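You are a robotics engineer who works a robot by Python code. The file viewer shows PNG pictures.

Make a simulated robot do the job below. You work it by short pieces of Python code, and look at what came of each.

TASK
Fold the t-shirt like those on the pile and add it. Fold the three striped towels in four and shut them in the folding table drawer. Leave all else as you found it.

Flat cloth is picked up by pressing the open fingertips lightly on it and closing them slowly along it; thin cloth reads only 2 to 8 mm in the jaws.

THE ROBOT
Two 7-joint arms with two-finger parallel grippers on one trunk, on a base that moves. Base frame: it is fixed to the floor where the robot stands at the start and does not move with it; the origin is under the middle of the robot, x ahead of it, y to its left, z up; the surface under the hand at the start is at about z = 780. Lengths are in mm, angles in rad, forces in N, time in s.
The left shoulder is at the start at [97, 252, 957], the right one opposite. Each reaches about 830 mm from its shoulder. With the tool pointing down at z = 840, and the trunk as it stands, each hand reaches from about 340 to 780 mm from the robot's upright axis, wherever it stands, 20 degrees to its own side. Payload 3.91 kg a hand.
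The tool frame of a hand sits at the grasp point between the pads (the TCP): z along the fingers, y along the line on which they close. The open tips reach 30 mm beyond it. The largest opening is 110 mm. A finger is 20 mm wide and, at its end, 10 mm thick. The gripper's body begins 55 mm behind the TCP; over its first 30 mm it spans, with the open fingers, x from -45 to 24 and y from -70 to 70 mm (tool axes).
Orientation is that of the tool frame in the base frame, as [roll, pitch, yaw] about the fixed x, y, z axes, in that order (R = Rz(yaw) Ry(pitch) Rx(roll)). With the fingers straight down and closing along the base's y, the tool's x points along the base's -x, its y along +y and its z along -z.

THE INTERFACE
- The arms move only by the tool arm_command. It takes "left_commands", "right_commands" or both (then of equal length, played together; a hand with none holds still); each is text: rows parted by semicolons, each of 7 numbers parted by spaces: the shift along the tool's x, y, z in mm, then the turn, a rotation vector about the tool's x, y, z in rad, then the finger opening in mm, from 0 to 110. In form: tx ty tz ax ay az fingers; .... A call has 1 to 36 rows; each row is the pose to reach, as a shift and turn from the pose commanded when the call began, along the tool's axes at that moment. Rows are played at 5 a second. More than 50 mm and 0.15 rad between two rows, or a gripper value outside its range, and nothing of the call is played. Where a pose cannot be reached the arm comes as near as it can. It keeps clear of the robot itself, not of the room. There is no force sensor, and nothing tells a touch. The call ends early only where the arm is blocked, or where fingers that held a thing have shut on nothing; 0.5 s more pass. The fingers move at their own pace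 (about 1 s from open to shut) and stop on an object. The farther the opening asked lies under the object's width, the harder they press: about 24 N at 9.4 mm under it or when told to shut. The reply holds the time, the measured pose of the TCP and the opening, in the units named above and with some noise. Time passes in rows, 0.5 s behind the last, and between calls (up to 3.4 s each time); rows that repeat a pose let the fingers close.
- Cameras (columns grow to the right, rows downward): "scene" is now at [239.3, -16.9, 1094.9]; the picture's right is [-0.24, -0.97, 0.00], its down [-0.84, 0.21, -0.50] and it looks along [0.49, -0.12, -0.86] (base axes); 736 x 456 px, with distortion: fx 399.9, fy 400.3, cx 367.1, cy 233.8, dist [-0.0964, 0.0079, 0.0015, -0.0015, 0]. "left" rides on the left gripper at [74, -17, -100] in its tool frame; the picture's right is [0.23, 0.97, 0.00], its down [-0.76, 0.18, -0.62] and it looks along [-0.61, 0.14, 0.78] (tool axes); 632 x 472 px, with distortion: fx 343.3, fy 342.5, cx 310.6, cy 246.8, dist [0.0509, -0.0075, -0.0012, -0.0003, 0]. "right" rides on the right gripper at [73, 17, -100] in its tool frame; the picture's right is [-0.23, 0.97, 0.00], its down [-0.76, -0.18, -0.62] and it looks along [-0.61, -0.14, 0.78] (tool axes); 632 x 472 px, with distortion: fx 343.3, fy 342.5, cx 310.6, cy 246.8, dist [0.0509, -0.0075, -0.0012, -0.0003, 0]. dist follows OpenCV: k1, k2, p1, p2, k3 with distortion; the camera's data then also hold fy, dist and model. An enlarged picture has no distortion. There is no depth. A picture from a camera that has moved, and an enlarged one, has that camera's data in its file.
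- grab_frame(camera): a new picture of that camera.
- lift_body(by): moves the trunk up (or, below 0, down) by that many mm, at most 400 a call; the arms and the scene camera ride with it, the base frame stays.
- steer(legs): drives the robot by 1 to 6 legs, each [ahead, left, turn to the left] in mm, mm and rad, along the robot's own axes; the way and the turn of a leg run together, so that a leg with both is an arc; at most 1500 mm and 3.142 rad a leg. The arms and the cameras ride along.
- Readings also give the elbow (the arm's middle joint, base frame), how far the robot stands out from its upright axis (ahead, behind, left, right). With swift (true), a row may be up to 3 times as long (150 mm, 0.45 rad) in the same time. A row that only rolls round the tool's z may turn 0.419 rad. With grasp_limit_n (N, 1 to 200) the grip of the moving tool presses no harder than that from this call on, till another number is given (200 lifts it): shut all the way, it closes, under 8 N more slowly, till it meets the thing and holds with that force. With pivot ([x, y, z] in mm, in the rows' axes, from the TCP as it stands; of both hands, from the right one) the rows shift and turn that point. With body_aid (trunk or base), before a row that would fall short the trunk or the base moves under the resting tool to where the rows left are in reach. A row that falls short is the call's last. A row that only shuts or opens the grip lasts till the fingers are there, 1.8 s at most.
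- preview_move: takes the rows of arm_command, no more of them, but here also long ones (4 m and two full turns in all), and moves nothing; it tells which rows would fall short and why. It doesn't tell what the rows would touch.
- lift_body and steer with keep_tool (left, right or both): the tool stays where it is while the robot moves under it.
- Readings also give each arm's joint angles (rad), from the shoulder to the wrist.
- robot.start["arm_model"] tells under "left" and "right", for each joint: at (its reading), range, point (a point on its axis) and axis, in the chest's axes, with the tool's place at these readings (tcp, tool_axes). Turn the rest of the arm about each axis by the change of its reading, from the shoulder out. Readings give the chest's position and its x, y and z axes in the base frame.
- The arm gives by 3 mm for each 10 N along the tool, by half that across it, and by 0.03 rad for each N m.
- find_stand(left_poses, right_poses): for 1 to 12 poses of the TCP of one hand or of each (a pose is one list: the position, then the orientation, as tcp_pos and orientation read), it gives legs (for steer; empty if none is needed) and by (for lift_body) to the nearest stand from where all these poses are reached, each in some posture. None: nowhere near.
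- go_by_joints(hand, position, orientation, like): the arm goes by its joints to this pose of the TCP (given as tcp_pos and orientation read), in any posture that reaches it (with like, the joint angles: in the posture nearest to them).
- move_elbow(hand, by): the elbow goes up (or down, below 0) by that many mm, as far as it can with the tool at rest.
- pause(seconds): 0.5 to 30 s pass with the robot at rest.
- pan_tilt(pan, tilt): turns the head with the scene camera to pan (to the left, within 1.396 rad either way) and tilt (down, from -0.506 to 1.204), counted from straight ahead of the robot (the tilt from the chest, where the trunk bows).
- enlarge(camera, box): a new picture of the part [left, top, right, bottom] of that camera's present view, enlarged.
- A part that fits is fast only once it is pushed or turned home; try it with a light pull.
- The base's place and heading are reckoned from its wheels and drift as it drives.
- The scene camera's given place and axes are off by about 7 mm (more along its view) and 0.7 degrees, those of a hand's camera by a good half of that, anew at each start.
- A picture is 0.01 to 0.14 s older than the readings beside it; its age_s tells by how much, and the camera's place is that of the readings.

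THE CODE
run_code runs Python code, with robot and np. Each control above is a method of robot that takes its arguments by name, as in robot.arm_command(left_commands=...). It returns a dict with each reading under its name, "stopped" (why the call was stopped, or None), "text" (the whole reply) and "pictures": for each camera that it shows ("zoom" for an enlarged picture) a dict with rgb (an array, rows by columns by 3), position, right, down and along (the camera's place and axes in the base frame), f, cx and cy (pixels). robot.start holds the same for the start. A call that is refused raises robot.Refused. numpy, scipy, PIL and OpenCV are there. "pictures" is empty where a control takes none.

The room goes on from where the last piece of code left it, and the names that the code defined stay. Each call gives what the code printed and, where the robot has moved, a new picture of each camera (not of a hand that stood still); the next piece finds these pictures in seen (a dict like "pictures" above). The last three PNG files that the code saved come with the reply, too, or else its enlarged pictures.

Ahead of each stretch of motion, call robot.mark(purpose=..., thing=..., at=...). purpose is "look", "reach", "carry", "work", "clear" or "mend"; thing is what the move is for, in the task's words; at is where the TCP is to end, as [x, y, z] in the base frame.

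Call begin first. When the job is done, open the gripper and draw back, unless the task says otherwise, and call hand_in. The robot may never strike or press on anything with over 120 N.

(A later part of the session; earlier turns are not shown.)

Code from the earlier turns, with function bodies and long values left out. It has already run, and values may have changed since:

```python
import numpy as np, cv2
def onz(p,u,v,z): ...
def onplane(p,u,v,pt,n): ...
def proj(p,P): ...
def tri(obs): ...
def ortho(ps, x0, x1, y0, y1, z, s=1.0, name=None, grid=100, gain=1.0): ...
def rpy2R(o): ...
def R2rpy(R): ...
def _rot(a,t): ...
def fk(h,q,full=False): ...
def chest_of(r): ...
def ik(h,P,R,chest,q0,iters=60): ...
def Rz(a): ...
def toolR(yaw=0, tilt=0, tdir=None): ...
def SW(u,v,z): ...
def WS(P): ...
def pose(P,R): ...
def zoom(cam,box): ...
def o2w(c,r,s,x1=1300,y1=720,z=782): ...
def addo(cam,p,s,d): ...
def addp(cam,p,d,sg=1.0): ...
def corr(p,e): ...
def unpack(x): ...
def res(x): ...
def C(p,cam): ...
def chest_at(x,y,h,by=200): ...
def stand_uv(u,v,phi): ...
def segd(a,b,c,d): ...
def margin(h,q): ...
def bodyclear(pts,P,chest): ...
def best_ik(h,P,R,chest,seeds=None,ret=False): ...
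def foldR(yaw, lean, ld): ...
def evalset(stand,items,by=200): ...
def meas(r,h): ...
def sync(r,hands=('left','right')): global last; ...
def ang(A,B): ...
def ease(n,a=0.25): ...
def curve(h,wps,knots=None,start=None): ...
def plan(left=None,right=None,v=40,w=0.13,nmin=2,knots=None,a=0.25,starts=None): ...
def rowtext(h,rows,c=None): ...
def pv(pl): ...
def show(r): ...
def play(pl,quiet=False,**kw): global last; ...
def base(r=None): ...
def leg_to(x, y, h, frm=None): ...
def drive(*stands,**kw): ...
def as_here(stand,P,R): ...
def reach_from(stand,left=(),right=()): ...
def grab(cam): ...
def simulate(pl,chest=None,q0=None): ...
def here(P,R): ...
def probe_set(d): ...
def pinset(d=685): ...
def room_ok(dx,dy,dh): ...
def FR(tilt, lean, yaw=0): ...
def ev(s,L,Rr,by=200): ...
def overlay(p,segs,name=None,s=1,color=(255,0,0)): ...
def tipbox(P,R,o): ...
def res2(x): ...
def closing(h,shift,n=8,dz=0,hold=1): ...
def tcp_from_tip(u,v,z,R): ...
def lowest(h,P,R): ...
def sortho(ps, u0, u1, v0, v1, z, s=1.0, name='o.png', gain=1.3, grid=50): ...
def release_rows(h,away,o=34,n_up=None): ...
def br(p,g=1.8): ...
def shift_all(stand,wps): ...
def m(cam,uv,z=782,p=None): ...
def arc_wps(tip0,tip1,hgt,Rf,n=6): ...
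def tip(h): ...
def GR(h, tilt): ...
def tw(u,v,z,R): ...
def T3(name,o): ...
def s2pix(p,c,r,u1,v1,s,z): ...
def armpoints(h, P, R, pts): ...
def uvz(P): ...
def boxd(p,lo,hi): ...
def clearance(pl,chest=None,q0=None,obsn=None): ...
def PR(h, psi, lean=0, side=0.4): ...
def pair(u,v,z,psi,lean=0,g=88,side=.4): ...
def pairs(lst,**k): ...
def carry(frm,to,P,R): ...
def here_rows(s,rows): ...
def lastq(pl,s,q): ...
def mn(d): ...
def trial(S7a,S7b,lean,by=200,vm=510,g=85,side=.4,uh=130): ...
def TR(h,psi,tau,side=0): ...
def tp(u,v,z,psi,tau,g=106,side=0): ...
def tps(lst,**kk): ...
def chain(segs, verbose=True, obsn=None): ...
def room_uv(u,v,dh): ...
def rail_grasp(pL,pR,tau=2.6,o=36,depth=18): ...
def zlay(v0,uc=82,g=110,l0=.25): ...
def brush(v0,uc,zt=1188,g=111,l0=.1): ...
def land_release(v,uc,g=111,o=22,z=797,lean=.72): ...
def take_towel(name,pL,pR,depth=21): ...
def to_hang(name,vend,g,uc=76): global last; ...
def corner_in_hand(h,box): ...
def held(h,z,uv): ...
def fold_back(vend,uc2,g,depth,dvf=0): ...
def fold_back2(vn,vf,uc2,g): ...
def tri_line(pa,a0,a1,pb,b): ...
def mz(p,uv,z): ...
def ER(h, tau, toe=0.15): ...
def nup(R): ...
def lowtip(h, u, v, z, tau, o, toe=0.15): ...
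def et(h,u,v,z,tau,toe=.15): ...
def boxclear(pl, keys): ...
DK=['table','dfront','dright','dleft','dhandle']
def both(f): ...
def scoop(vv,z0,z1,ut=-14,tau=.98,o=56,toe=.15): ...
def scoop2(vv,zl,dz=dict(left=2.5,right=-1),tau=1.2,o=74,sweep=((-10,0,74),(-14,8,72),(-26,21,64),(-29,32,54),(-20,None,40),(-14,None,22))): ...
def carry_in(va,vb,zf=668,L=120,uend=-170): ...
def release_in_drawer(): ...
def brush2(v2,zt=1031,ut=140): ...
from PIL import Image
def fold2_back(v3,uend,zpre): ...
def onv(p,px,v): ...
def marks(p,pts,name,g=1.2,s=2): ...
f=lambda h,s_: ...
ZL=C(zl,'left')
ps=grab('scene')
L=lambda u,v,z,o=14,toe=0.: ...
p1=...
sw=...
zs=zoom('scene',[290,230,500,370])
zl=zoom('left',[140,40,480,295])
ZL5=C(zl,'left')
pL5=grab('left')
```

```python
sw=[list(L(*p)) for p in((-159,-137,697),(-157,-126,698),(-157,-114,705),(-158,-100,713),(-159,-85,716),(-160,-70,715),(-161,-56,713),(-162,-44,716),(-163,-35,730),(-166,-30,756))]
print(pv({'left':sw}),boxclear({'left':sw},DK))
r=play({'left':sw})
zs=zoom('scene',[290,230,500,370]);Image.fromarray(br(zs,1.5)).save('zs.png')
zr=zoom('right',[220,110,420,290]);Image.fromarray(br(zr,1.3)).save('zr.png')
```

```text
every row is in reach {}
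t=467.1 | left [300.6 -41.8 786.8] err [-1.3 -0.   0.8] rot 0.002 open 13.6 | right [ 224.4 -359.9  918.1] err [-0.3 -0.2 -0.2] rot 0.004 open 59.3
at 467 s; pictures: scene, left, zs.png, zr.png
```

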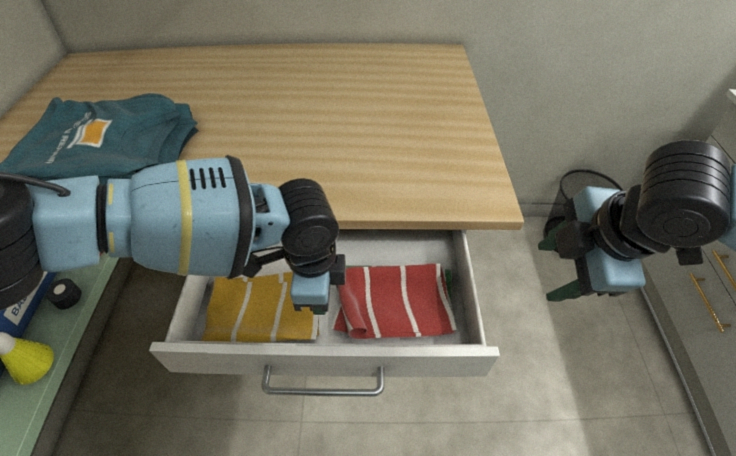

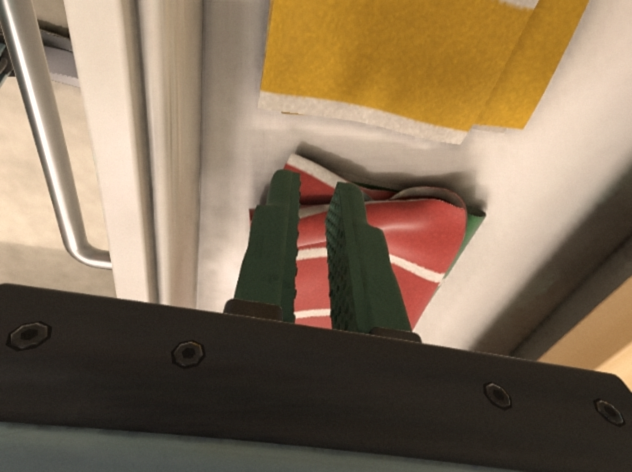

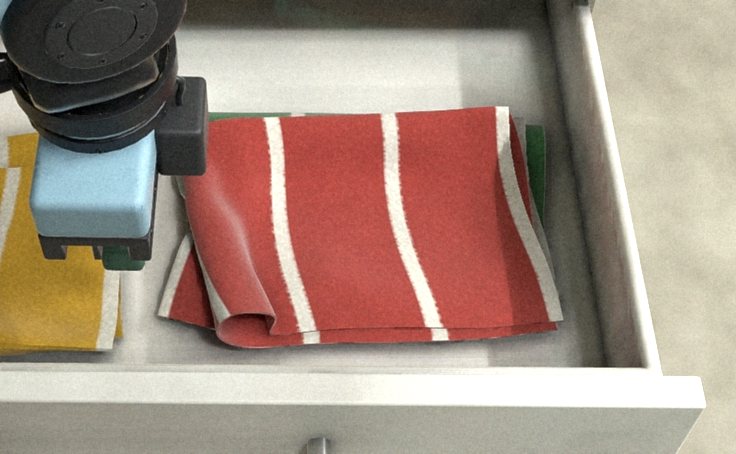

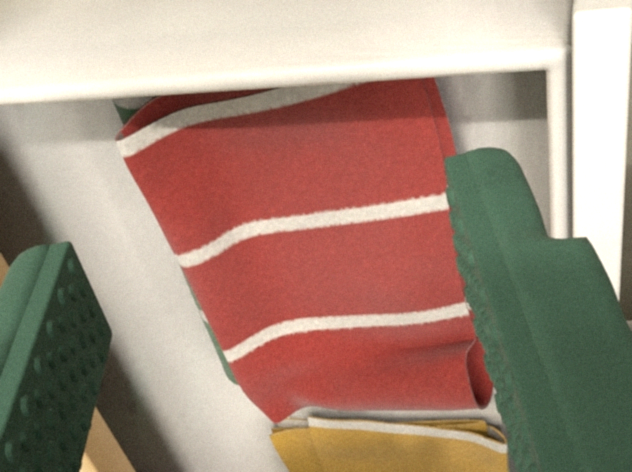

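```python
z1=zoom('scene',[322,280,402,345]);Image.fromarray(br(z1,1.6)).save('z1.png')
z2=zoom('left',[230,130,490,325]);Image.fromarray(br(z2,1.3)).save('z2.png')
ZS=C(zs,'scene');ZR=C(zr,'right')
T3('kink top',[(ZS,275,317),(ZR,474,340)]);T3('outer',[(ZS,216,330),(ZR,484,408)])
```

```text
kink top [-185.1 -106.4] 691 [4.6, 4.6]
outer [-194.   -74.3] 706 [0.7, 0.7]
at 467 s; pictures: z1.png, z2.png
```

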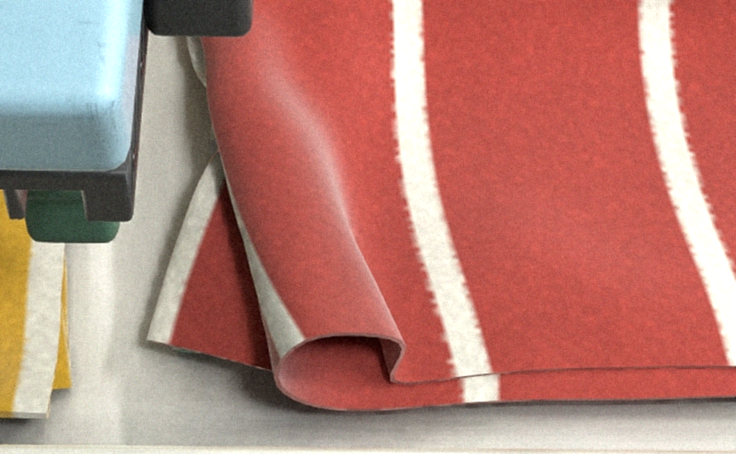

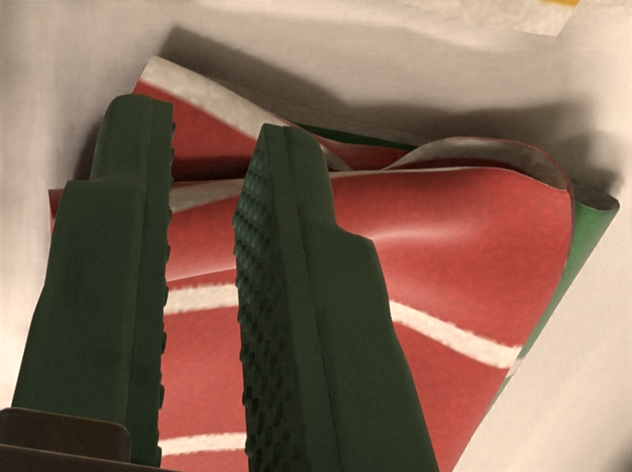

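```python
p1=plan(left=[L(-165,-80,748),L(-165,-120,726),L(-165,-124,700)],v=24,a=.3)
sw=[list(L(*p)) for p in((-165,-116,696.5),(-165,-104,697),(-165,-91,699),(-165,-78,700.5),(-165,-65,701.5),(-165,-52,703),(-165,-41,708),(-166,-33,728),(-172,-28,762))]
pl={'left':p1['left']+sw}
print(pv(pl),boxclear(pl,DK))
robot.mark(purpose='mend',thing='red striped towel',at=[float(x) for x in sw[-1][0]])
r=play(pl)
zs=zoom('scene',[290,230,500,370]);Image.fromarray(br(zs,1.5)).save('zs.png')
z1=zoom('scene',[322,280,402,345]);Image.fromarray(br(z1,1.6)).save('z1.png')
```

```text
every row is in reach {}
t=470.9 | left [295.3 -38.9 792.2] err [-0.9  0.2  0.2] rot 0.003 open 13.6 | right [ 224.5 -359.7  918.1] err [-0.2 -0.  -0.2] rot 0.004 open 59.3
at 471 s; pictures: scene, left, zs.png, z1.png
```

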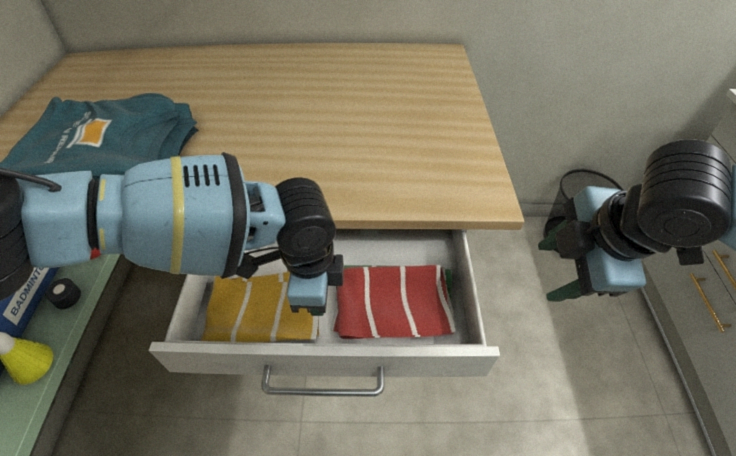

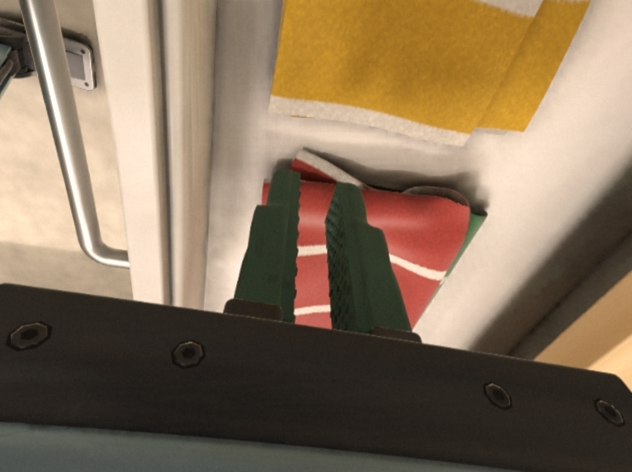

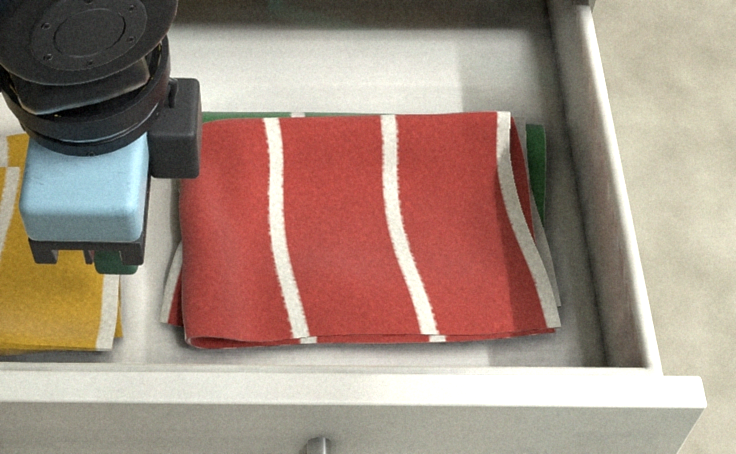

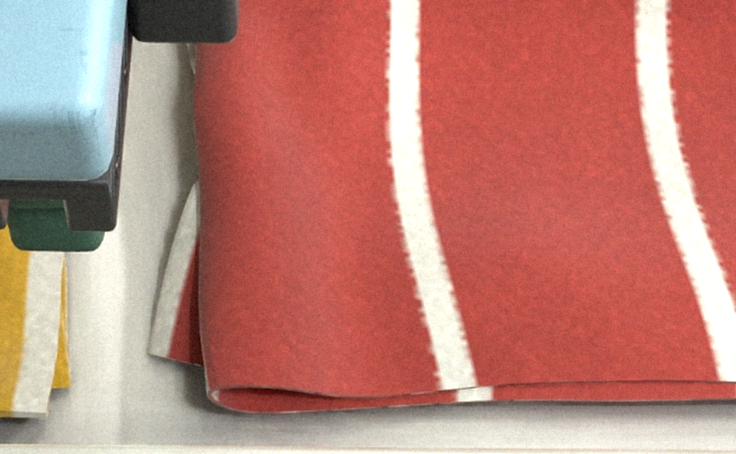

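```python
pL6=grab('left')
for nm,px in(('top',(468,146)),('2nd',(524,131)),('fold',(269,113))): print(nm,mz(pL6,px,684))
z2=zoom('left',[400,40,600,190]);Image.fromarray(br(z2,1.2)).save('z2.png')
z1=zoom('scene',[195,255,335,350]);Image.fromarray(br(z1,1.6)).save('z1.png')
```

```text
top [-70.7 -17.1]
2nd [-42.3  -2. ]
fold [-193.   -23.1]
at 471 s; pictures: z2.png, z1.png
```

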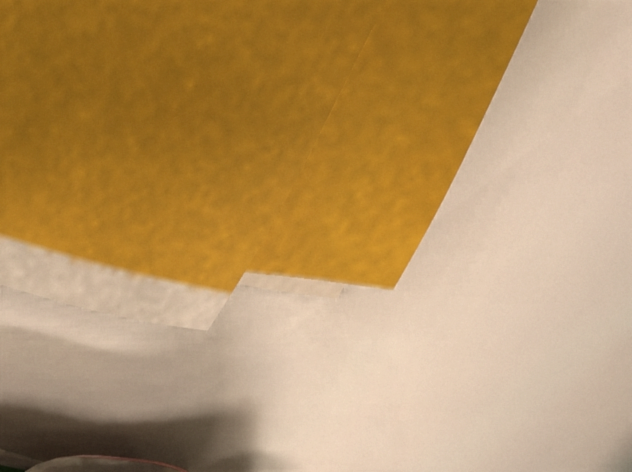

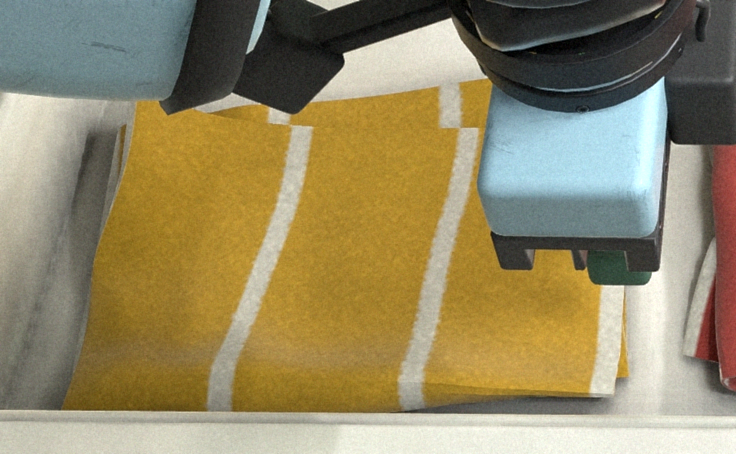

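```python
Y=lambda u,z,v=8:et('left',u,v,z,.3,0.)+(0,)
pl=plan(left=[et('left',-115,-4,738,.2,0.)+(4,),Y(-80,697)],v=22,a=.3)
print(pv(pl),boxclear(pl,DK))
robot.mark(purpose='mend',thing='yellow striped towel',at=[float(x) for x in Y(-58,686)[0]])
r=play(pl)
pL7=grab('left')
z2=zoom('left',[230,100,490,295]);Image.fromarray(br(z2,1.3)).save('z2.png')
```

```text
every row is in reach {}
t=472.6 | left [383.4 -12.8 725.7] err [-0.6 -0.1  0. ] rot 0.004 open 0.0 | right [ 224.1 -359.9  918. ] err [-0.6 -0.2 -0.3] rot 0.004 open 59.3
at 473 s; pictures: scene, left, z2.png
```

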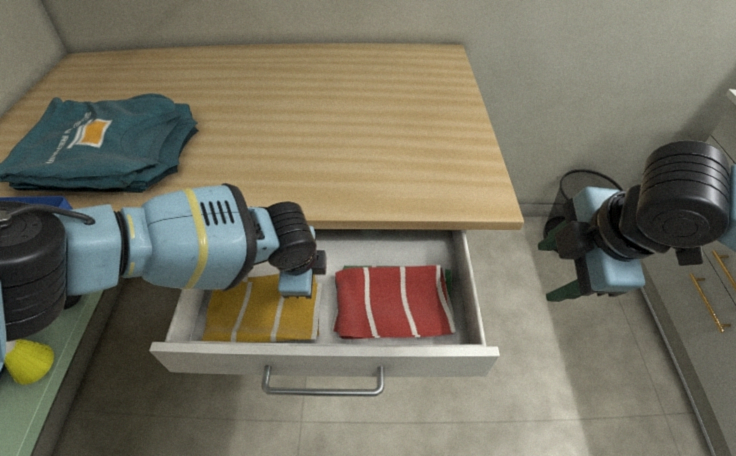

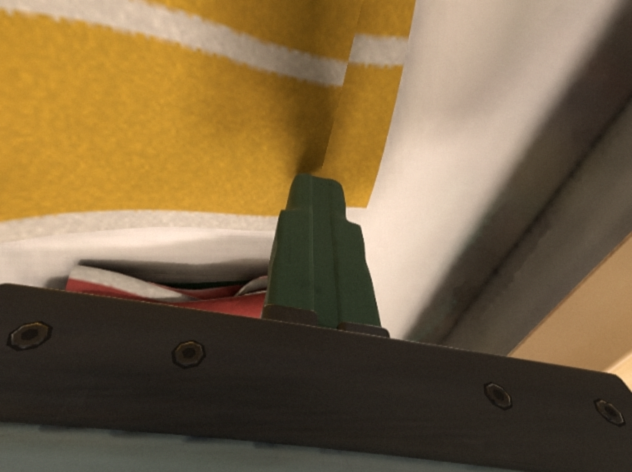

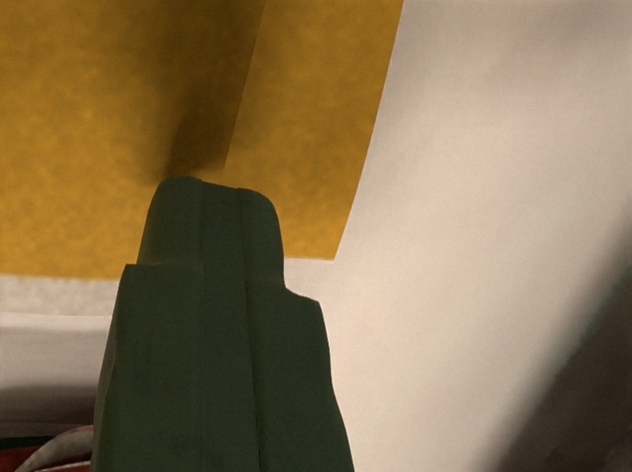

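```python
T3('2nd corner',[(pL6,524,131),(pL7,367,207)])
for z in (678,681,684): print(z,'top edge',mz(pL7,(322,168),z),mz(pL7,(346,72),z),'2nd',mz(pL7,(367,207),z),mz(pL7,(406,52),z))
```

```text
2nd corner [-46.1  -1. ] 689 [0.0, 0.0]
678 top edge [-69.4  12. ] [-70.3  51.8] 2nd [-38.2  -8. ] [-48.   62.4]
681 top edge [-70.8  13.4] [-71.7  52.4] 2nd [-40.3  -6.1] [-49.9  62.7]
684 top edge [-72.2  14.9] [-73.2  53. ] 2nd [-42.5  -4.2] [-51.8  63. ]
at 473 s; pictures: none, as the robot has not moved
```

```python
r=play({'left':[list(Y(-84,691)),list(Y(-85,686.5))]})
z2=zoom('left',[230,100,490,295]);Image.fromarray(br(z2,1.3)).save('z2.png')
```

```text
t=473.5 | left [378.1 -12.2 715.4] err [-0.9 -0.   0.2] rot 0.003 open 0.0 | right [ 224.2 -359.9  918.4] err [-0.5 -0.2  0.1] rot 0.004 open 59.3
at 473 s; pictures: scene, left, z2.png
```

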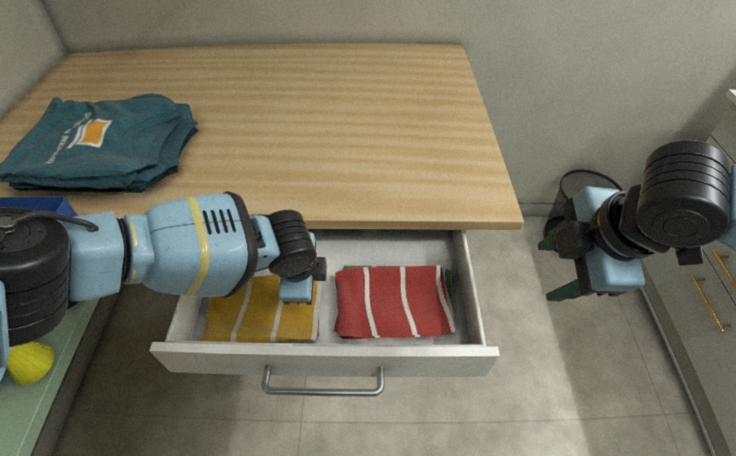

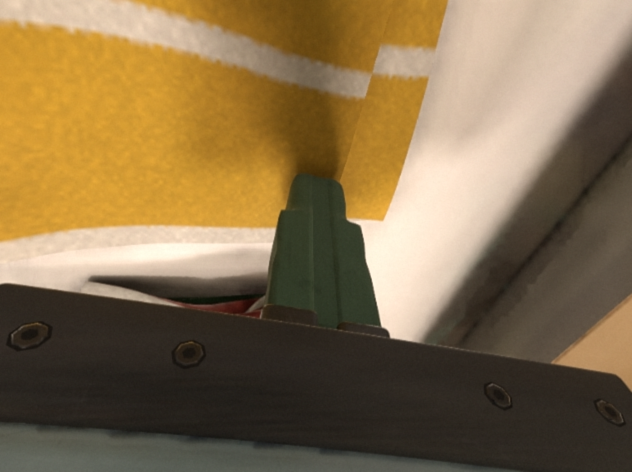

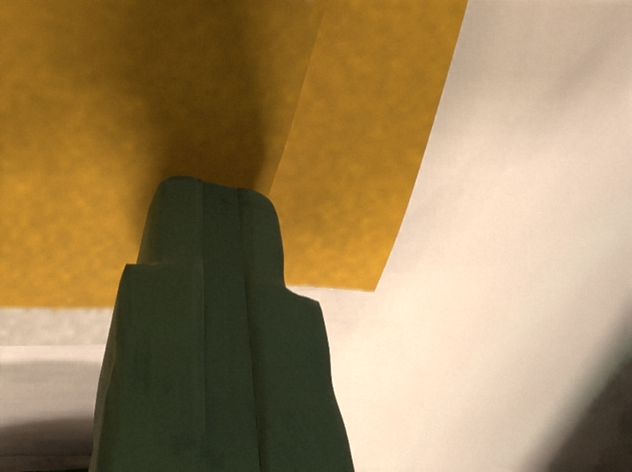

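```python
pL8=grab('left');T3('2nd corner',[(pL6,524,131),(pL8,384,220)])
r=play({'left':[list(Y(-85,684.3)),list(Y(-80,684.3)),list(Y(-74,684.3))]})
pL9=grab('left')
z2=zoom('left',[230,30,530,255]);Image.fromarray(br(z2,1.3)).save('z2.png')
```

```text
2nd corner [-47.1  -0.8] 690 [0.5, 0.5]
t=474.4 | left [389.4 -13.2 714.2] err [-0.5  0.2  1.2] rot 0.004 open 0.0 | right [ 224.  -360.   918.3] err [-0.7 -0.3 -0. ] rot 0.004 open 59.3
at 474 s; pictures: scene, left, z2.png
```

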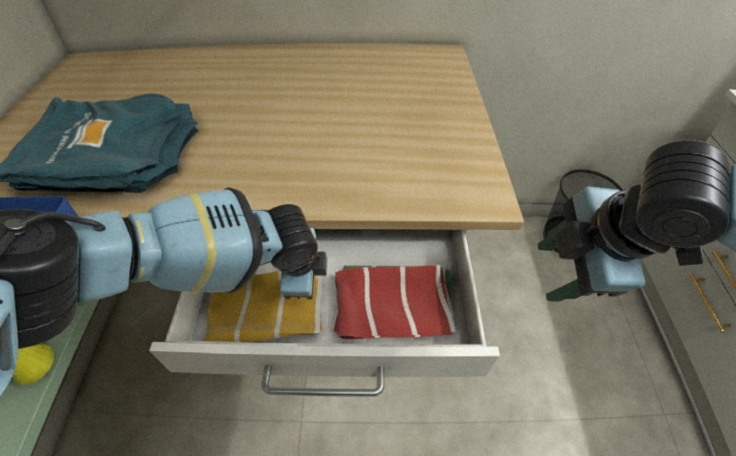

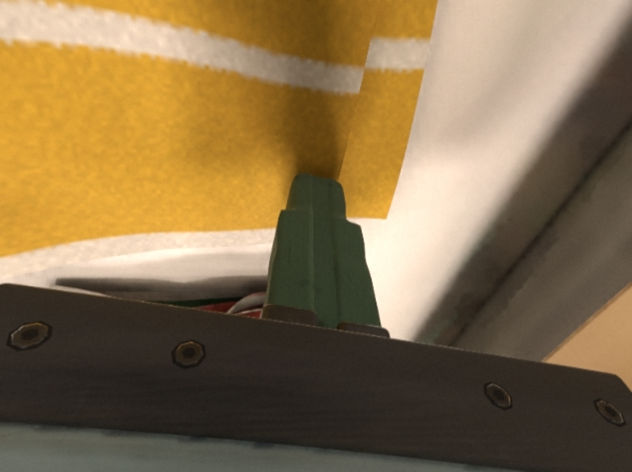

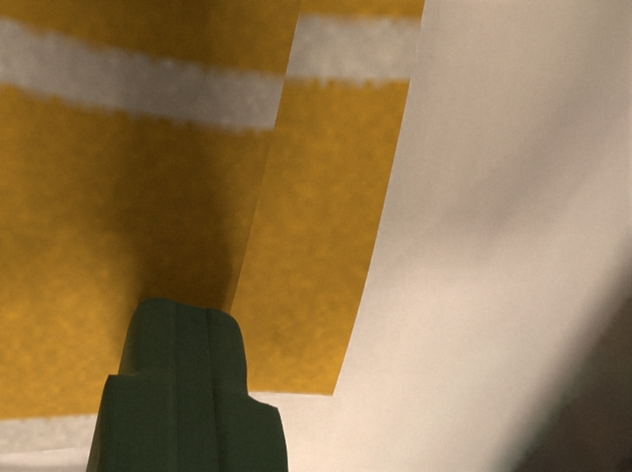

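```python
Pp=lambda u,z,tau,v=-40:et('left',u,v,z,tau,.1)+(0,)
p0={'left':[list(Y(-74,694))]}
p1=plan(left=[et('left',-110,0,748,.3,.02)+(0,),Pp(-215,790,.3,-28),Pp(-274,775,.33),Pp(-278,742,.35),Pp(-272,729,.37)],v=30,a=.3,starts={'left':p0['left'][-1]})
p2=plan(left=[Pp(-200,728,.62),Pp(-120,728,.92),Pp(-55,728,1.12),Pp(-22,728,1.15)],v=24,w=.1,a=.25,starts={'left':p1['left'][-1]})
pl={'left':p0['left']+p1['left']+p2['left']}
print(pv(pl),len(p1['left']),len(pl['left']),boxclear({'left':p0['left']+p1['left']},DK),boxclear(p2,['table']),mn(clearance(pl,obsn=['shuttle','side','case'])))
```

```text
every row is in reach 15 30 {'l:dfront': 5, 'l:dhandle': 8} {'l:table': 17} {}
at 474 s; pictures: scene
```

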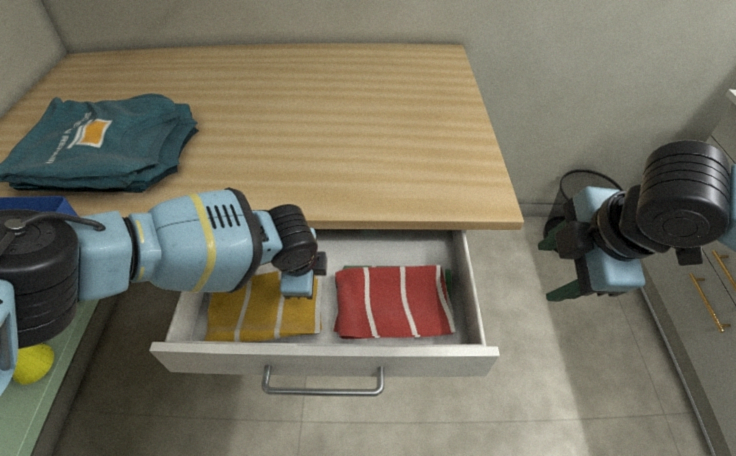

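```python
robot.mark(purpose='reach',thing='folding table drawer',at=[float(x) for x in p1['left'][-1][0]])
r=play({'left':p0['left']+p1['left']})
print(uvz(np.array(r['left_elbow'])))
zs=zoom('scene',[170,225,500,400]);Image.fromarray(br(zs,1.5)).save('zs.png')
```

```text
t=478.0 | left [185.5 -35.5 756.5] err [-0.7  0.5 -0.3] rot 0.006 open 0.0 | right [ 224.2 -359.9  918.4] err [-0.5 -0.2  0.1] rot 0.004 open 59.3 
[-337.6  264.  1060.2]
at 478 s; pictures: scene, left, zs.png
```

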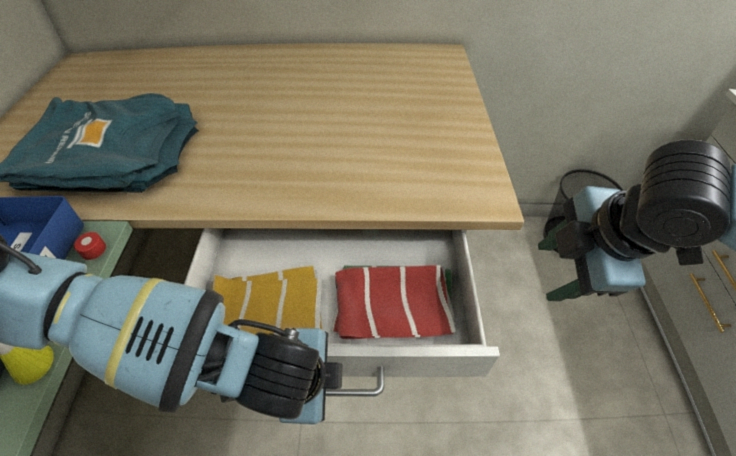

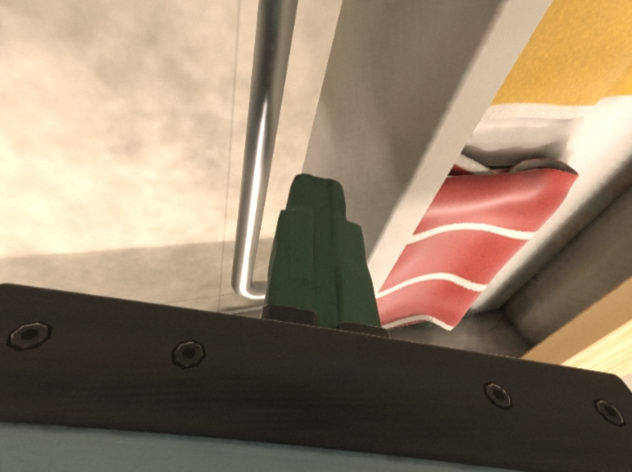

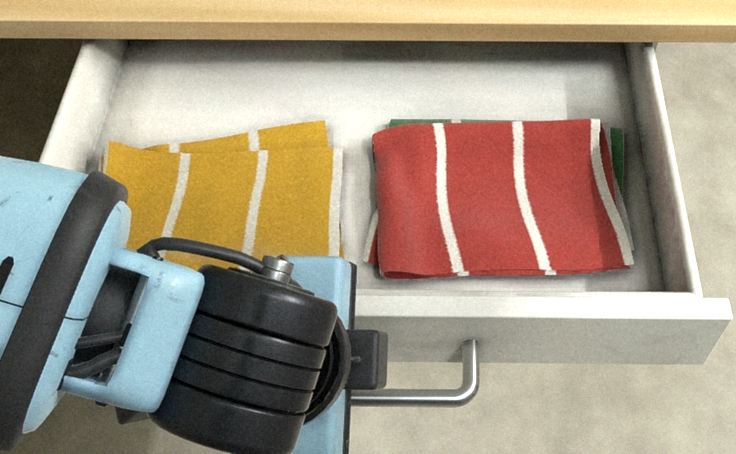

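```python
robot.mark(purpose='work',thing='folding table drawer',at=[float(x) for x in Pp(2,728,1.15)[0]])
r=play(p2)
print(uvz(np.array(r['left_elbow'])))
zs=zoom('scene',[330,170,560,290]);Image.fromarray(br(zs,1.8)).save('zs.png')
pR=grab('right');Image.fromarray(br(pR,1.3)).save('r.png')
```

```text
t=481.1 | left [416.8 -61.5 740.5] err [-1.6  0.3  0.3] rot 0.002 open 0.0 | right [ 224.1 -359.8  918.3] err [-0.6 -0.1 -0. ] rot 0.004 open 59.3 
[-337.1  196.5 1008.1]
at 481 s; pictures: scene, left, zs.png, r.png
```

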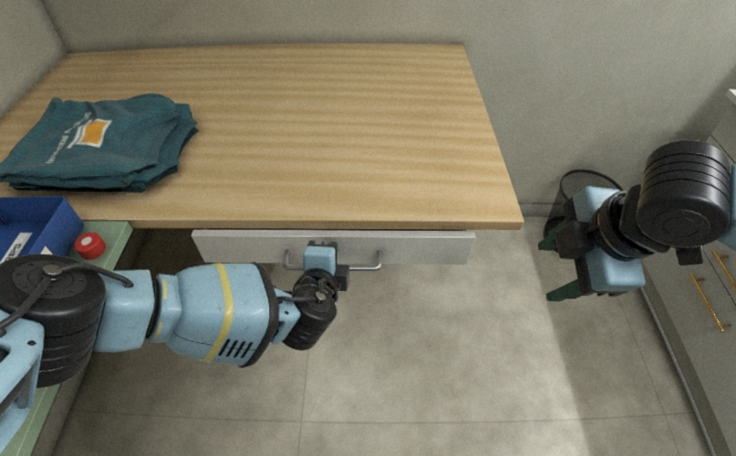

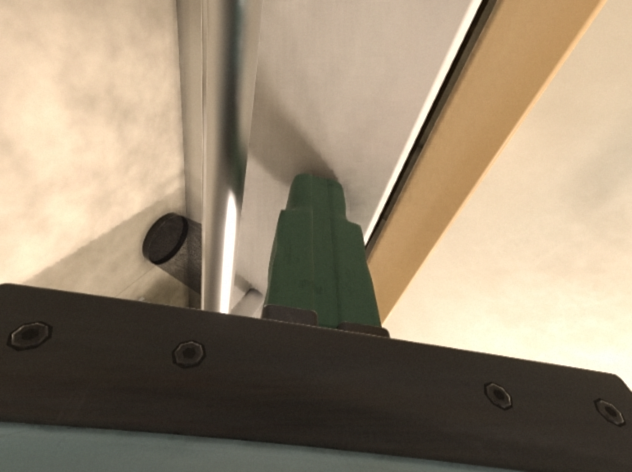

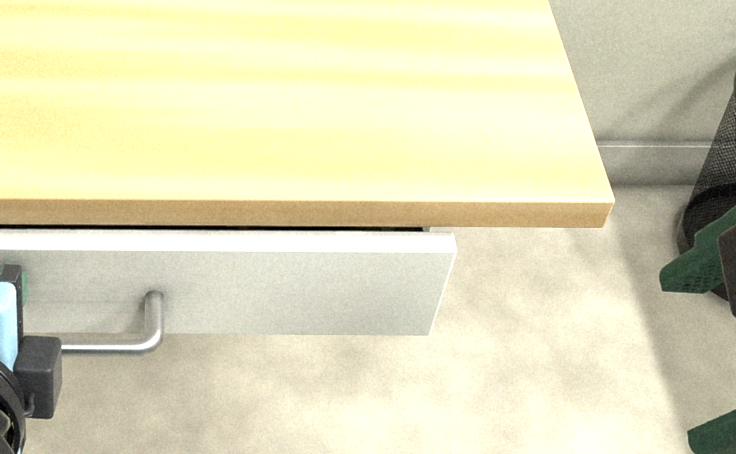

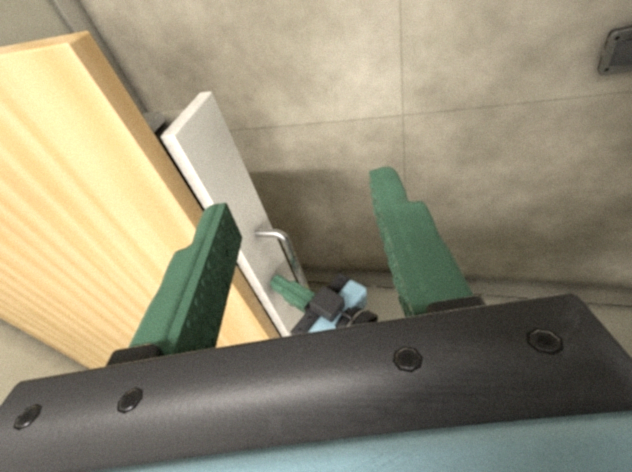

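```python
r=play({'left':[list(Pp(u,728,1.15)) for u in(-14,-7,-2,1)]})
zs=zoom('scene',[400,195,540,285]);Image.fromarray(br(zs,1.4)).save('zs.png')
zr=zoom('right',[110,60,270,180]);Image.fromarray(br(zr,1.4)).save('zr.png')
```

```text
t=482.3 | left [440.  -64.1 740.6] err [-1.2  0.3  0.4] rot 0.002 open 0.0 | right [ 224.  -359.8  918.3] err [-0.7 -0.1 -0. ] rot 0.004 open 59.3
at 482 s; pictures: scene, left, zs.png, zr.png
```

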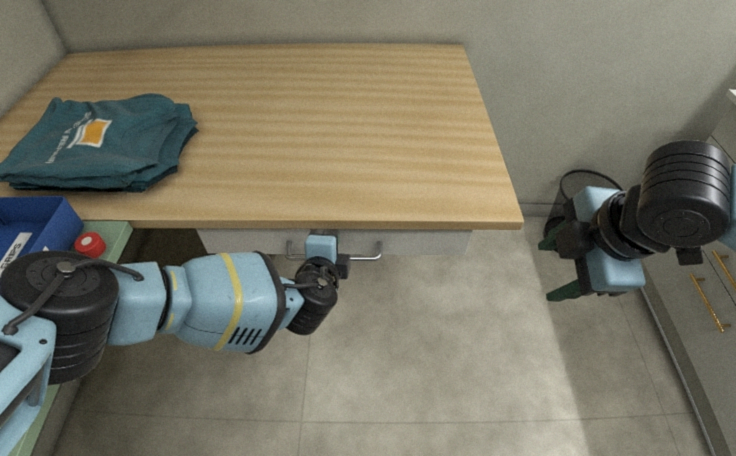

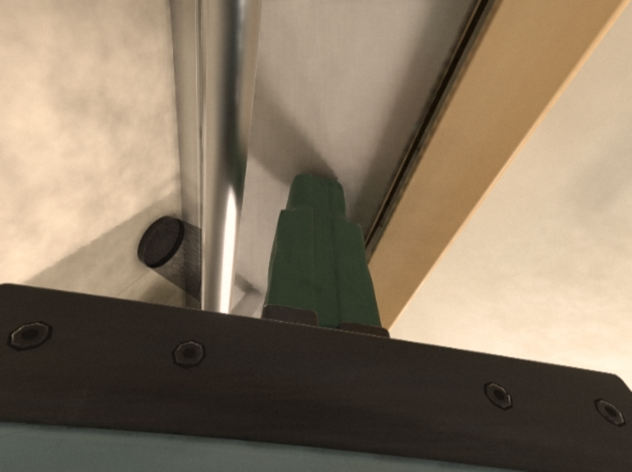

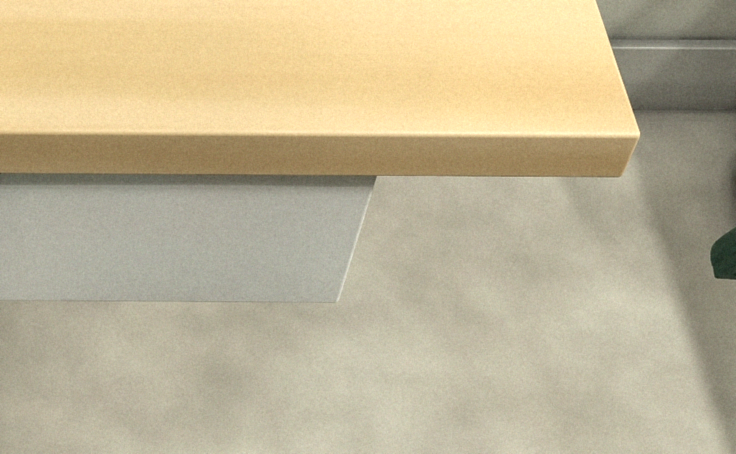

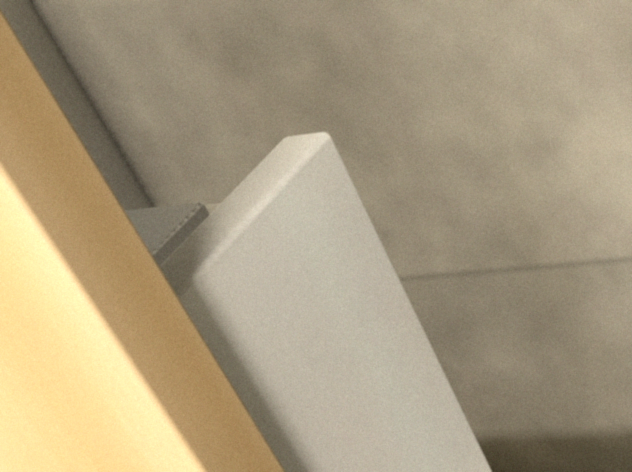

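```python
r=play({'left':[list(Pp(u,727,1.15)) for u in(4.5,8)]})
zr=zoom('right',[110,60,270,180]);Image.fromarray(br(zr,1.4)).save('zr.png')
```

```text
t=482.9 | left [445.  -64.7 740.6] err [-3.2  0.4  1.4] rot 0.003 open 0.0 | right [ 223.7 -359.7  918.8] err [-1.  -0.   0.5] rot 0.004 open 59.3
at 483 s; pictures: scene, left, zr.png
```

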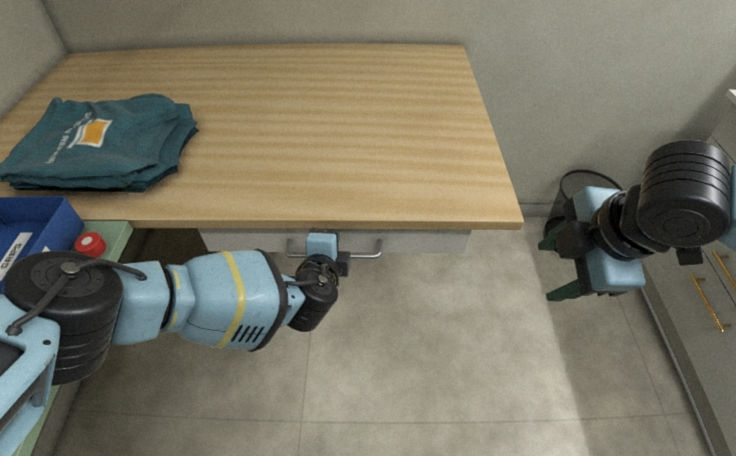

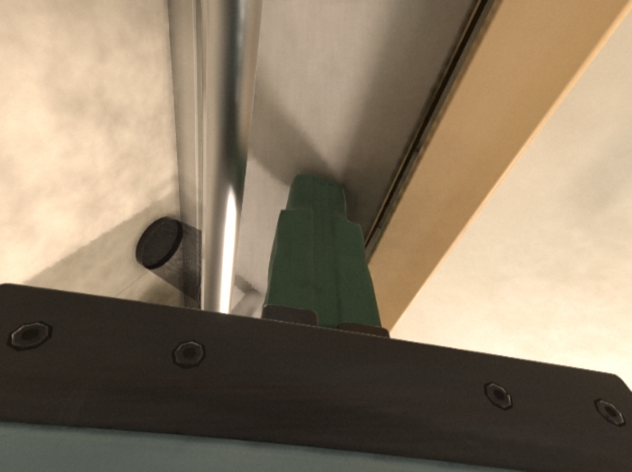

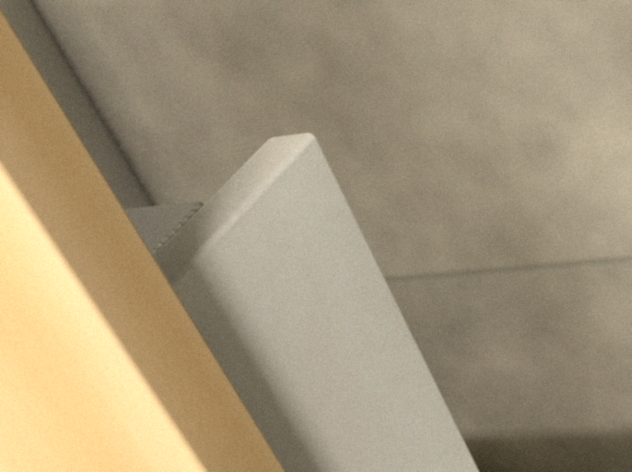

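```python
p0={'left':[list(Pp(-6,731,1.15))]}
p1=plan(left=[Pp(-70,760,1.05),et('left',-160,20,835,.65)+(35,),et('left',-205,90,890,.35)+(60,)],v=30,a=.3,starts={'left':p0['left'][-1]})
pl={'left':p0['left']+p1['left']}
print(pv(pl),len(pl['left']),mn(clearance(pl,obsn=['shuttle','side','case','pile'])))
robot.mark(purpose='clear',thing='folding table drawer',at=[float(x) for x in pl['left'][-1][0]])
r=play(pl)
zr=zoom('right',[110,60,270,180]);Image.fromarray(br(zr,1.4)).save('zr.png')
ps=grab('scene');Image.fromarray(br(ps,1.2)).resize((1472,912),Image.LANCZOS).save('s.png')
Image.fromarray(br(robot.start['pictures']['scene'],1.2)).resize((1104,684),Image.LANCZOS).save('start.png')
```

```text
every row is in reach 15 {}
t=486.5 | left [267.4  87.4 918.5] err [-0.6  0.2  0.6] rot 0.006 open 60.7 | right [ 224.4 -359.8  918.3] err [-0.3 -0.1 -0. ] rot 0.005 open 59.3
at 487 s; pictures: scene, left, zr.png, s.png, start.png
```

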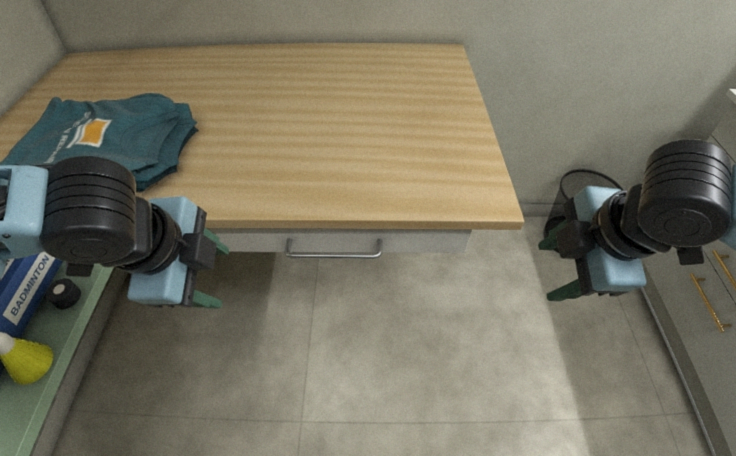

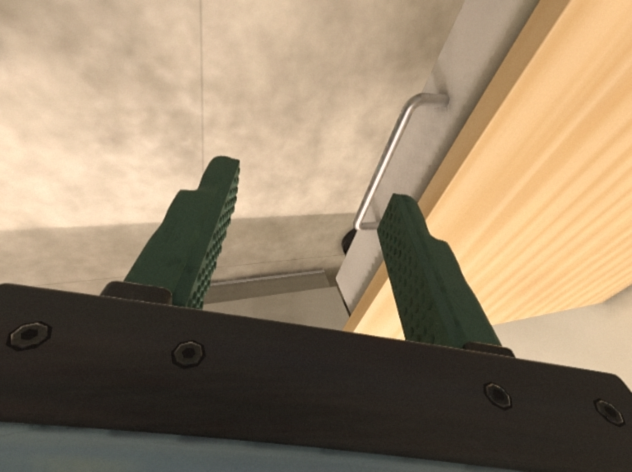

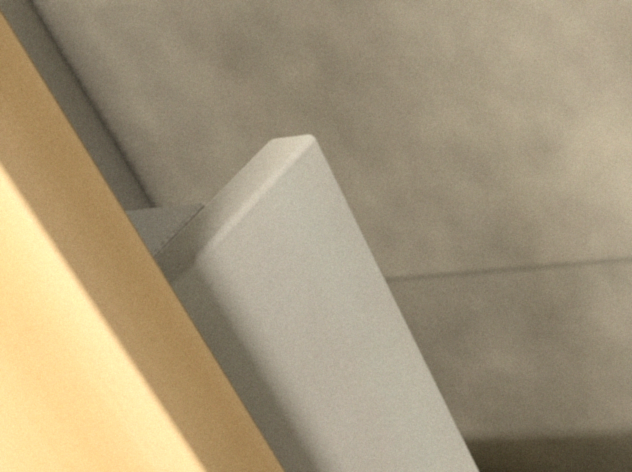

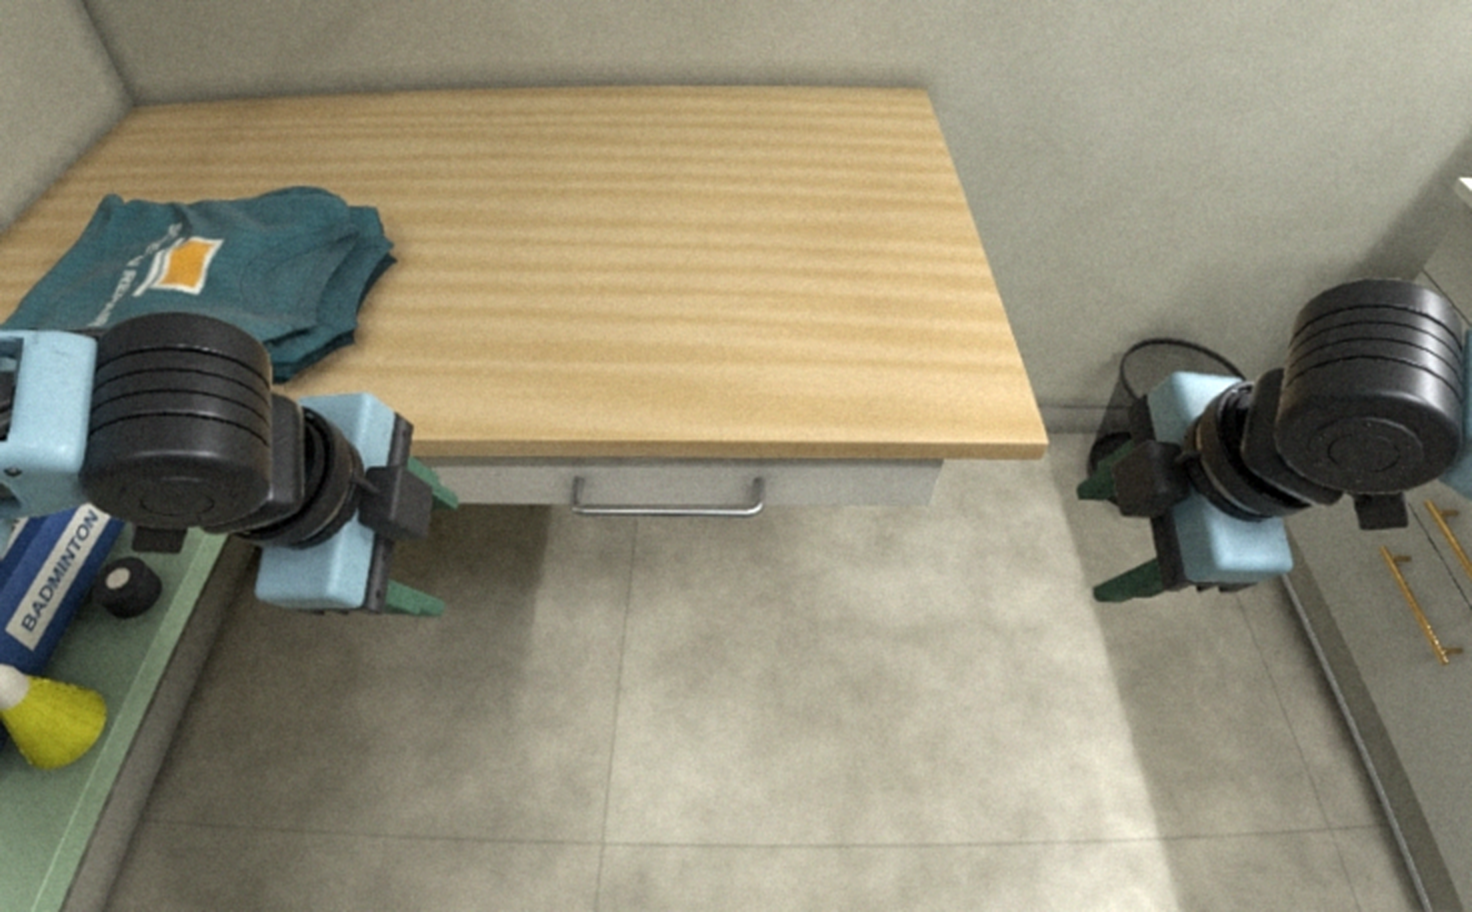

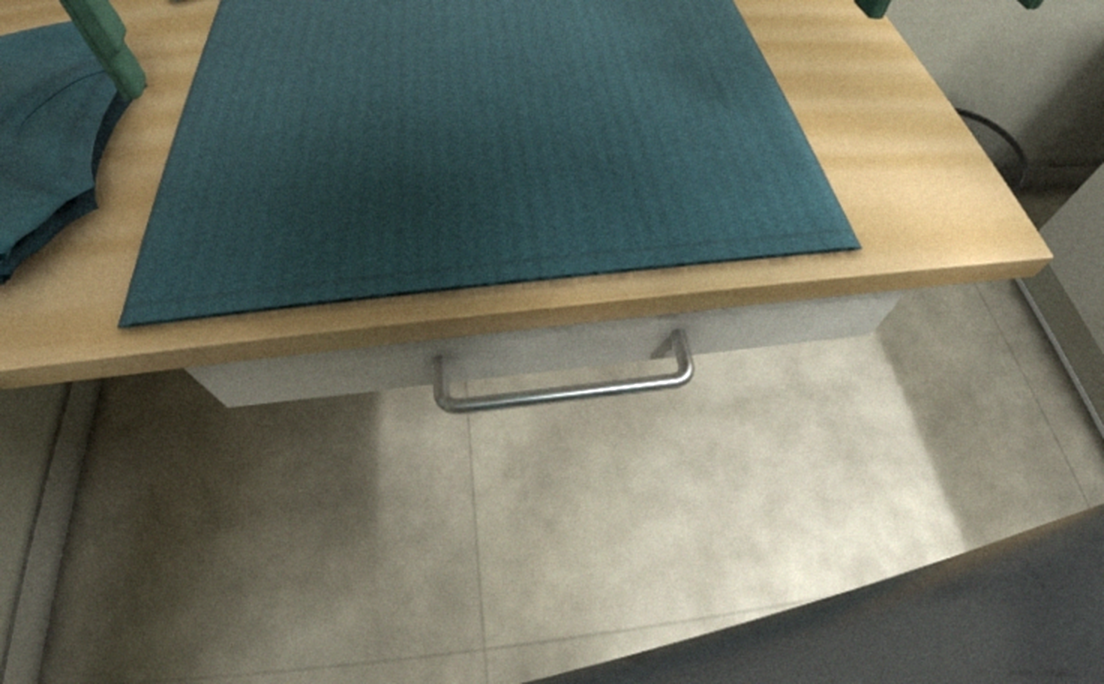

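Request:
hand_in()

```text
Handed in.
```

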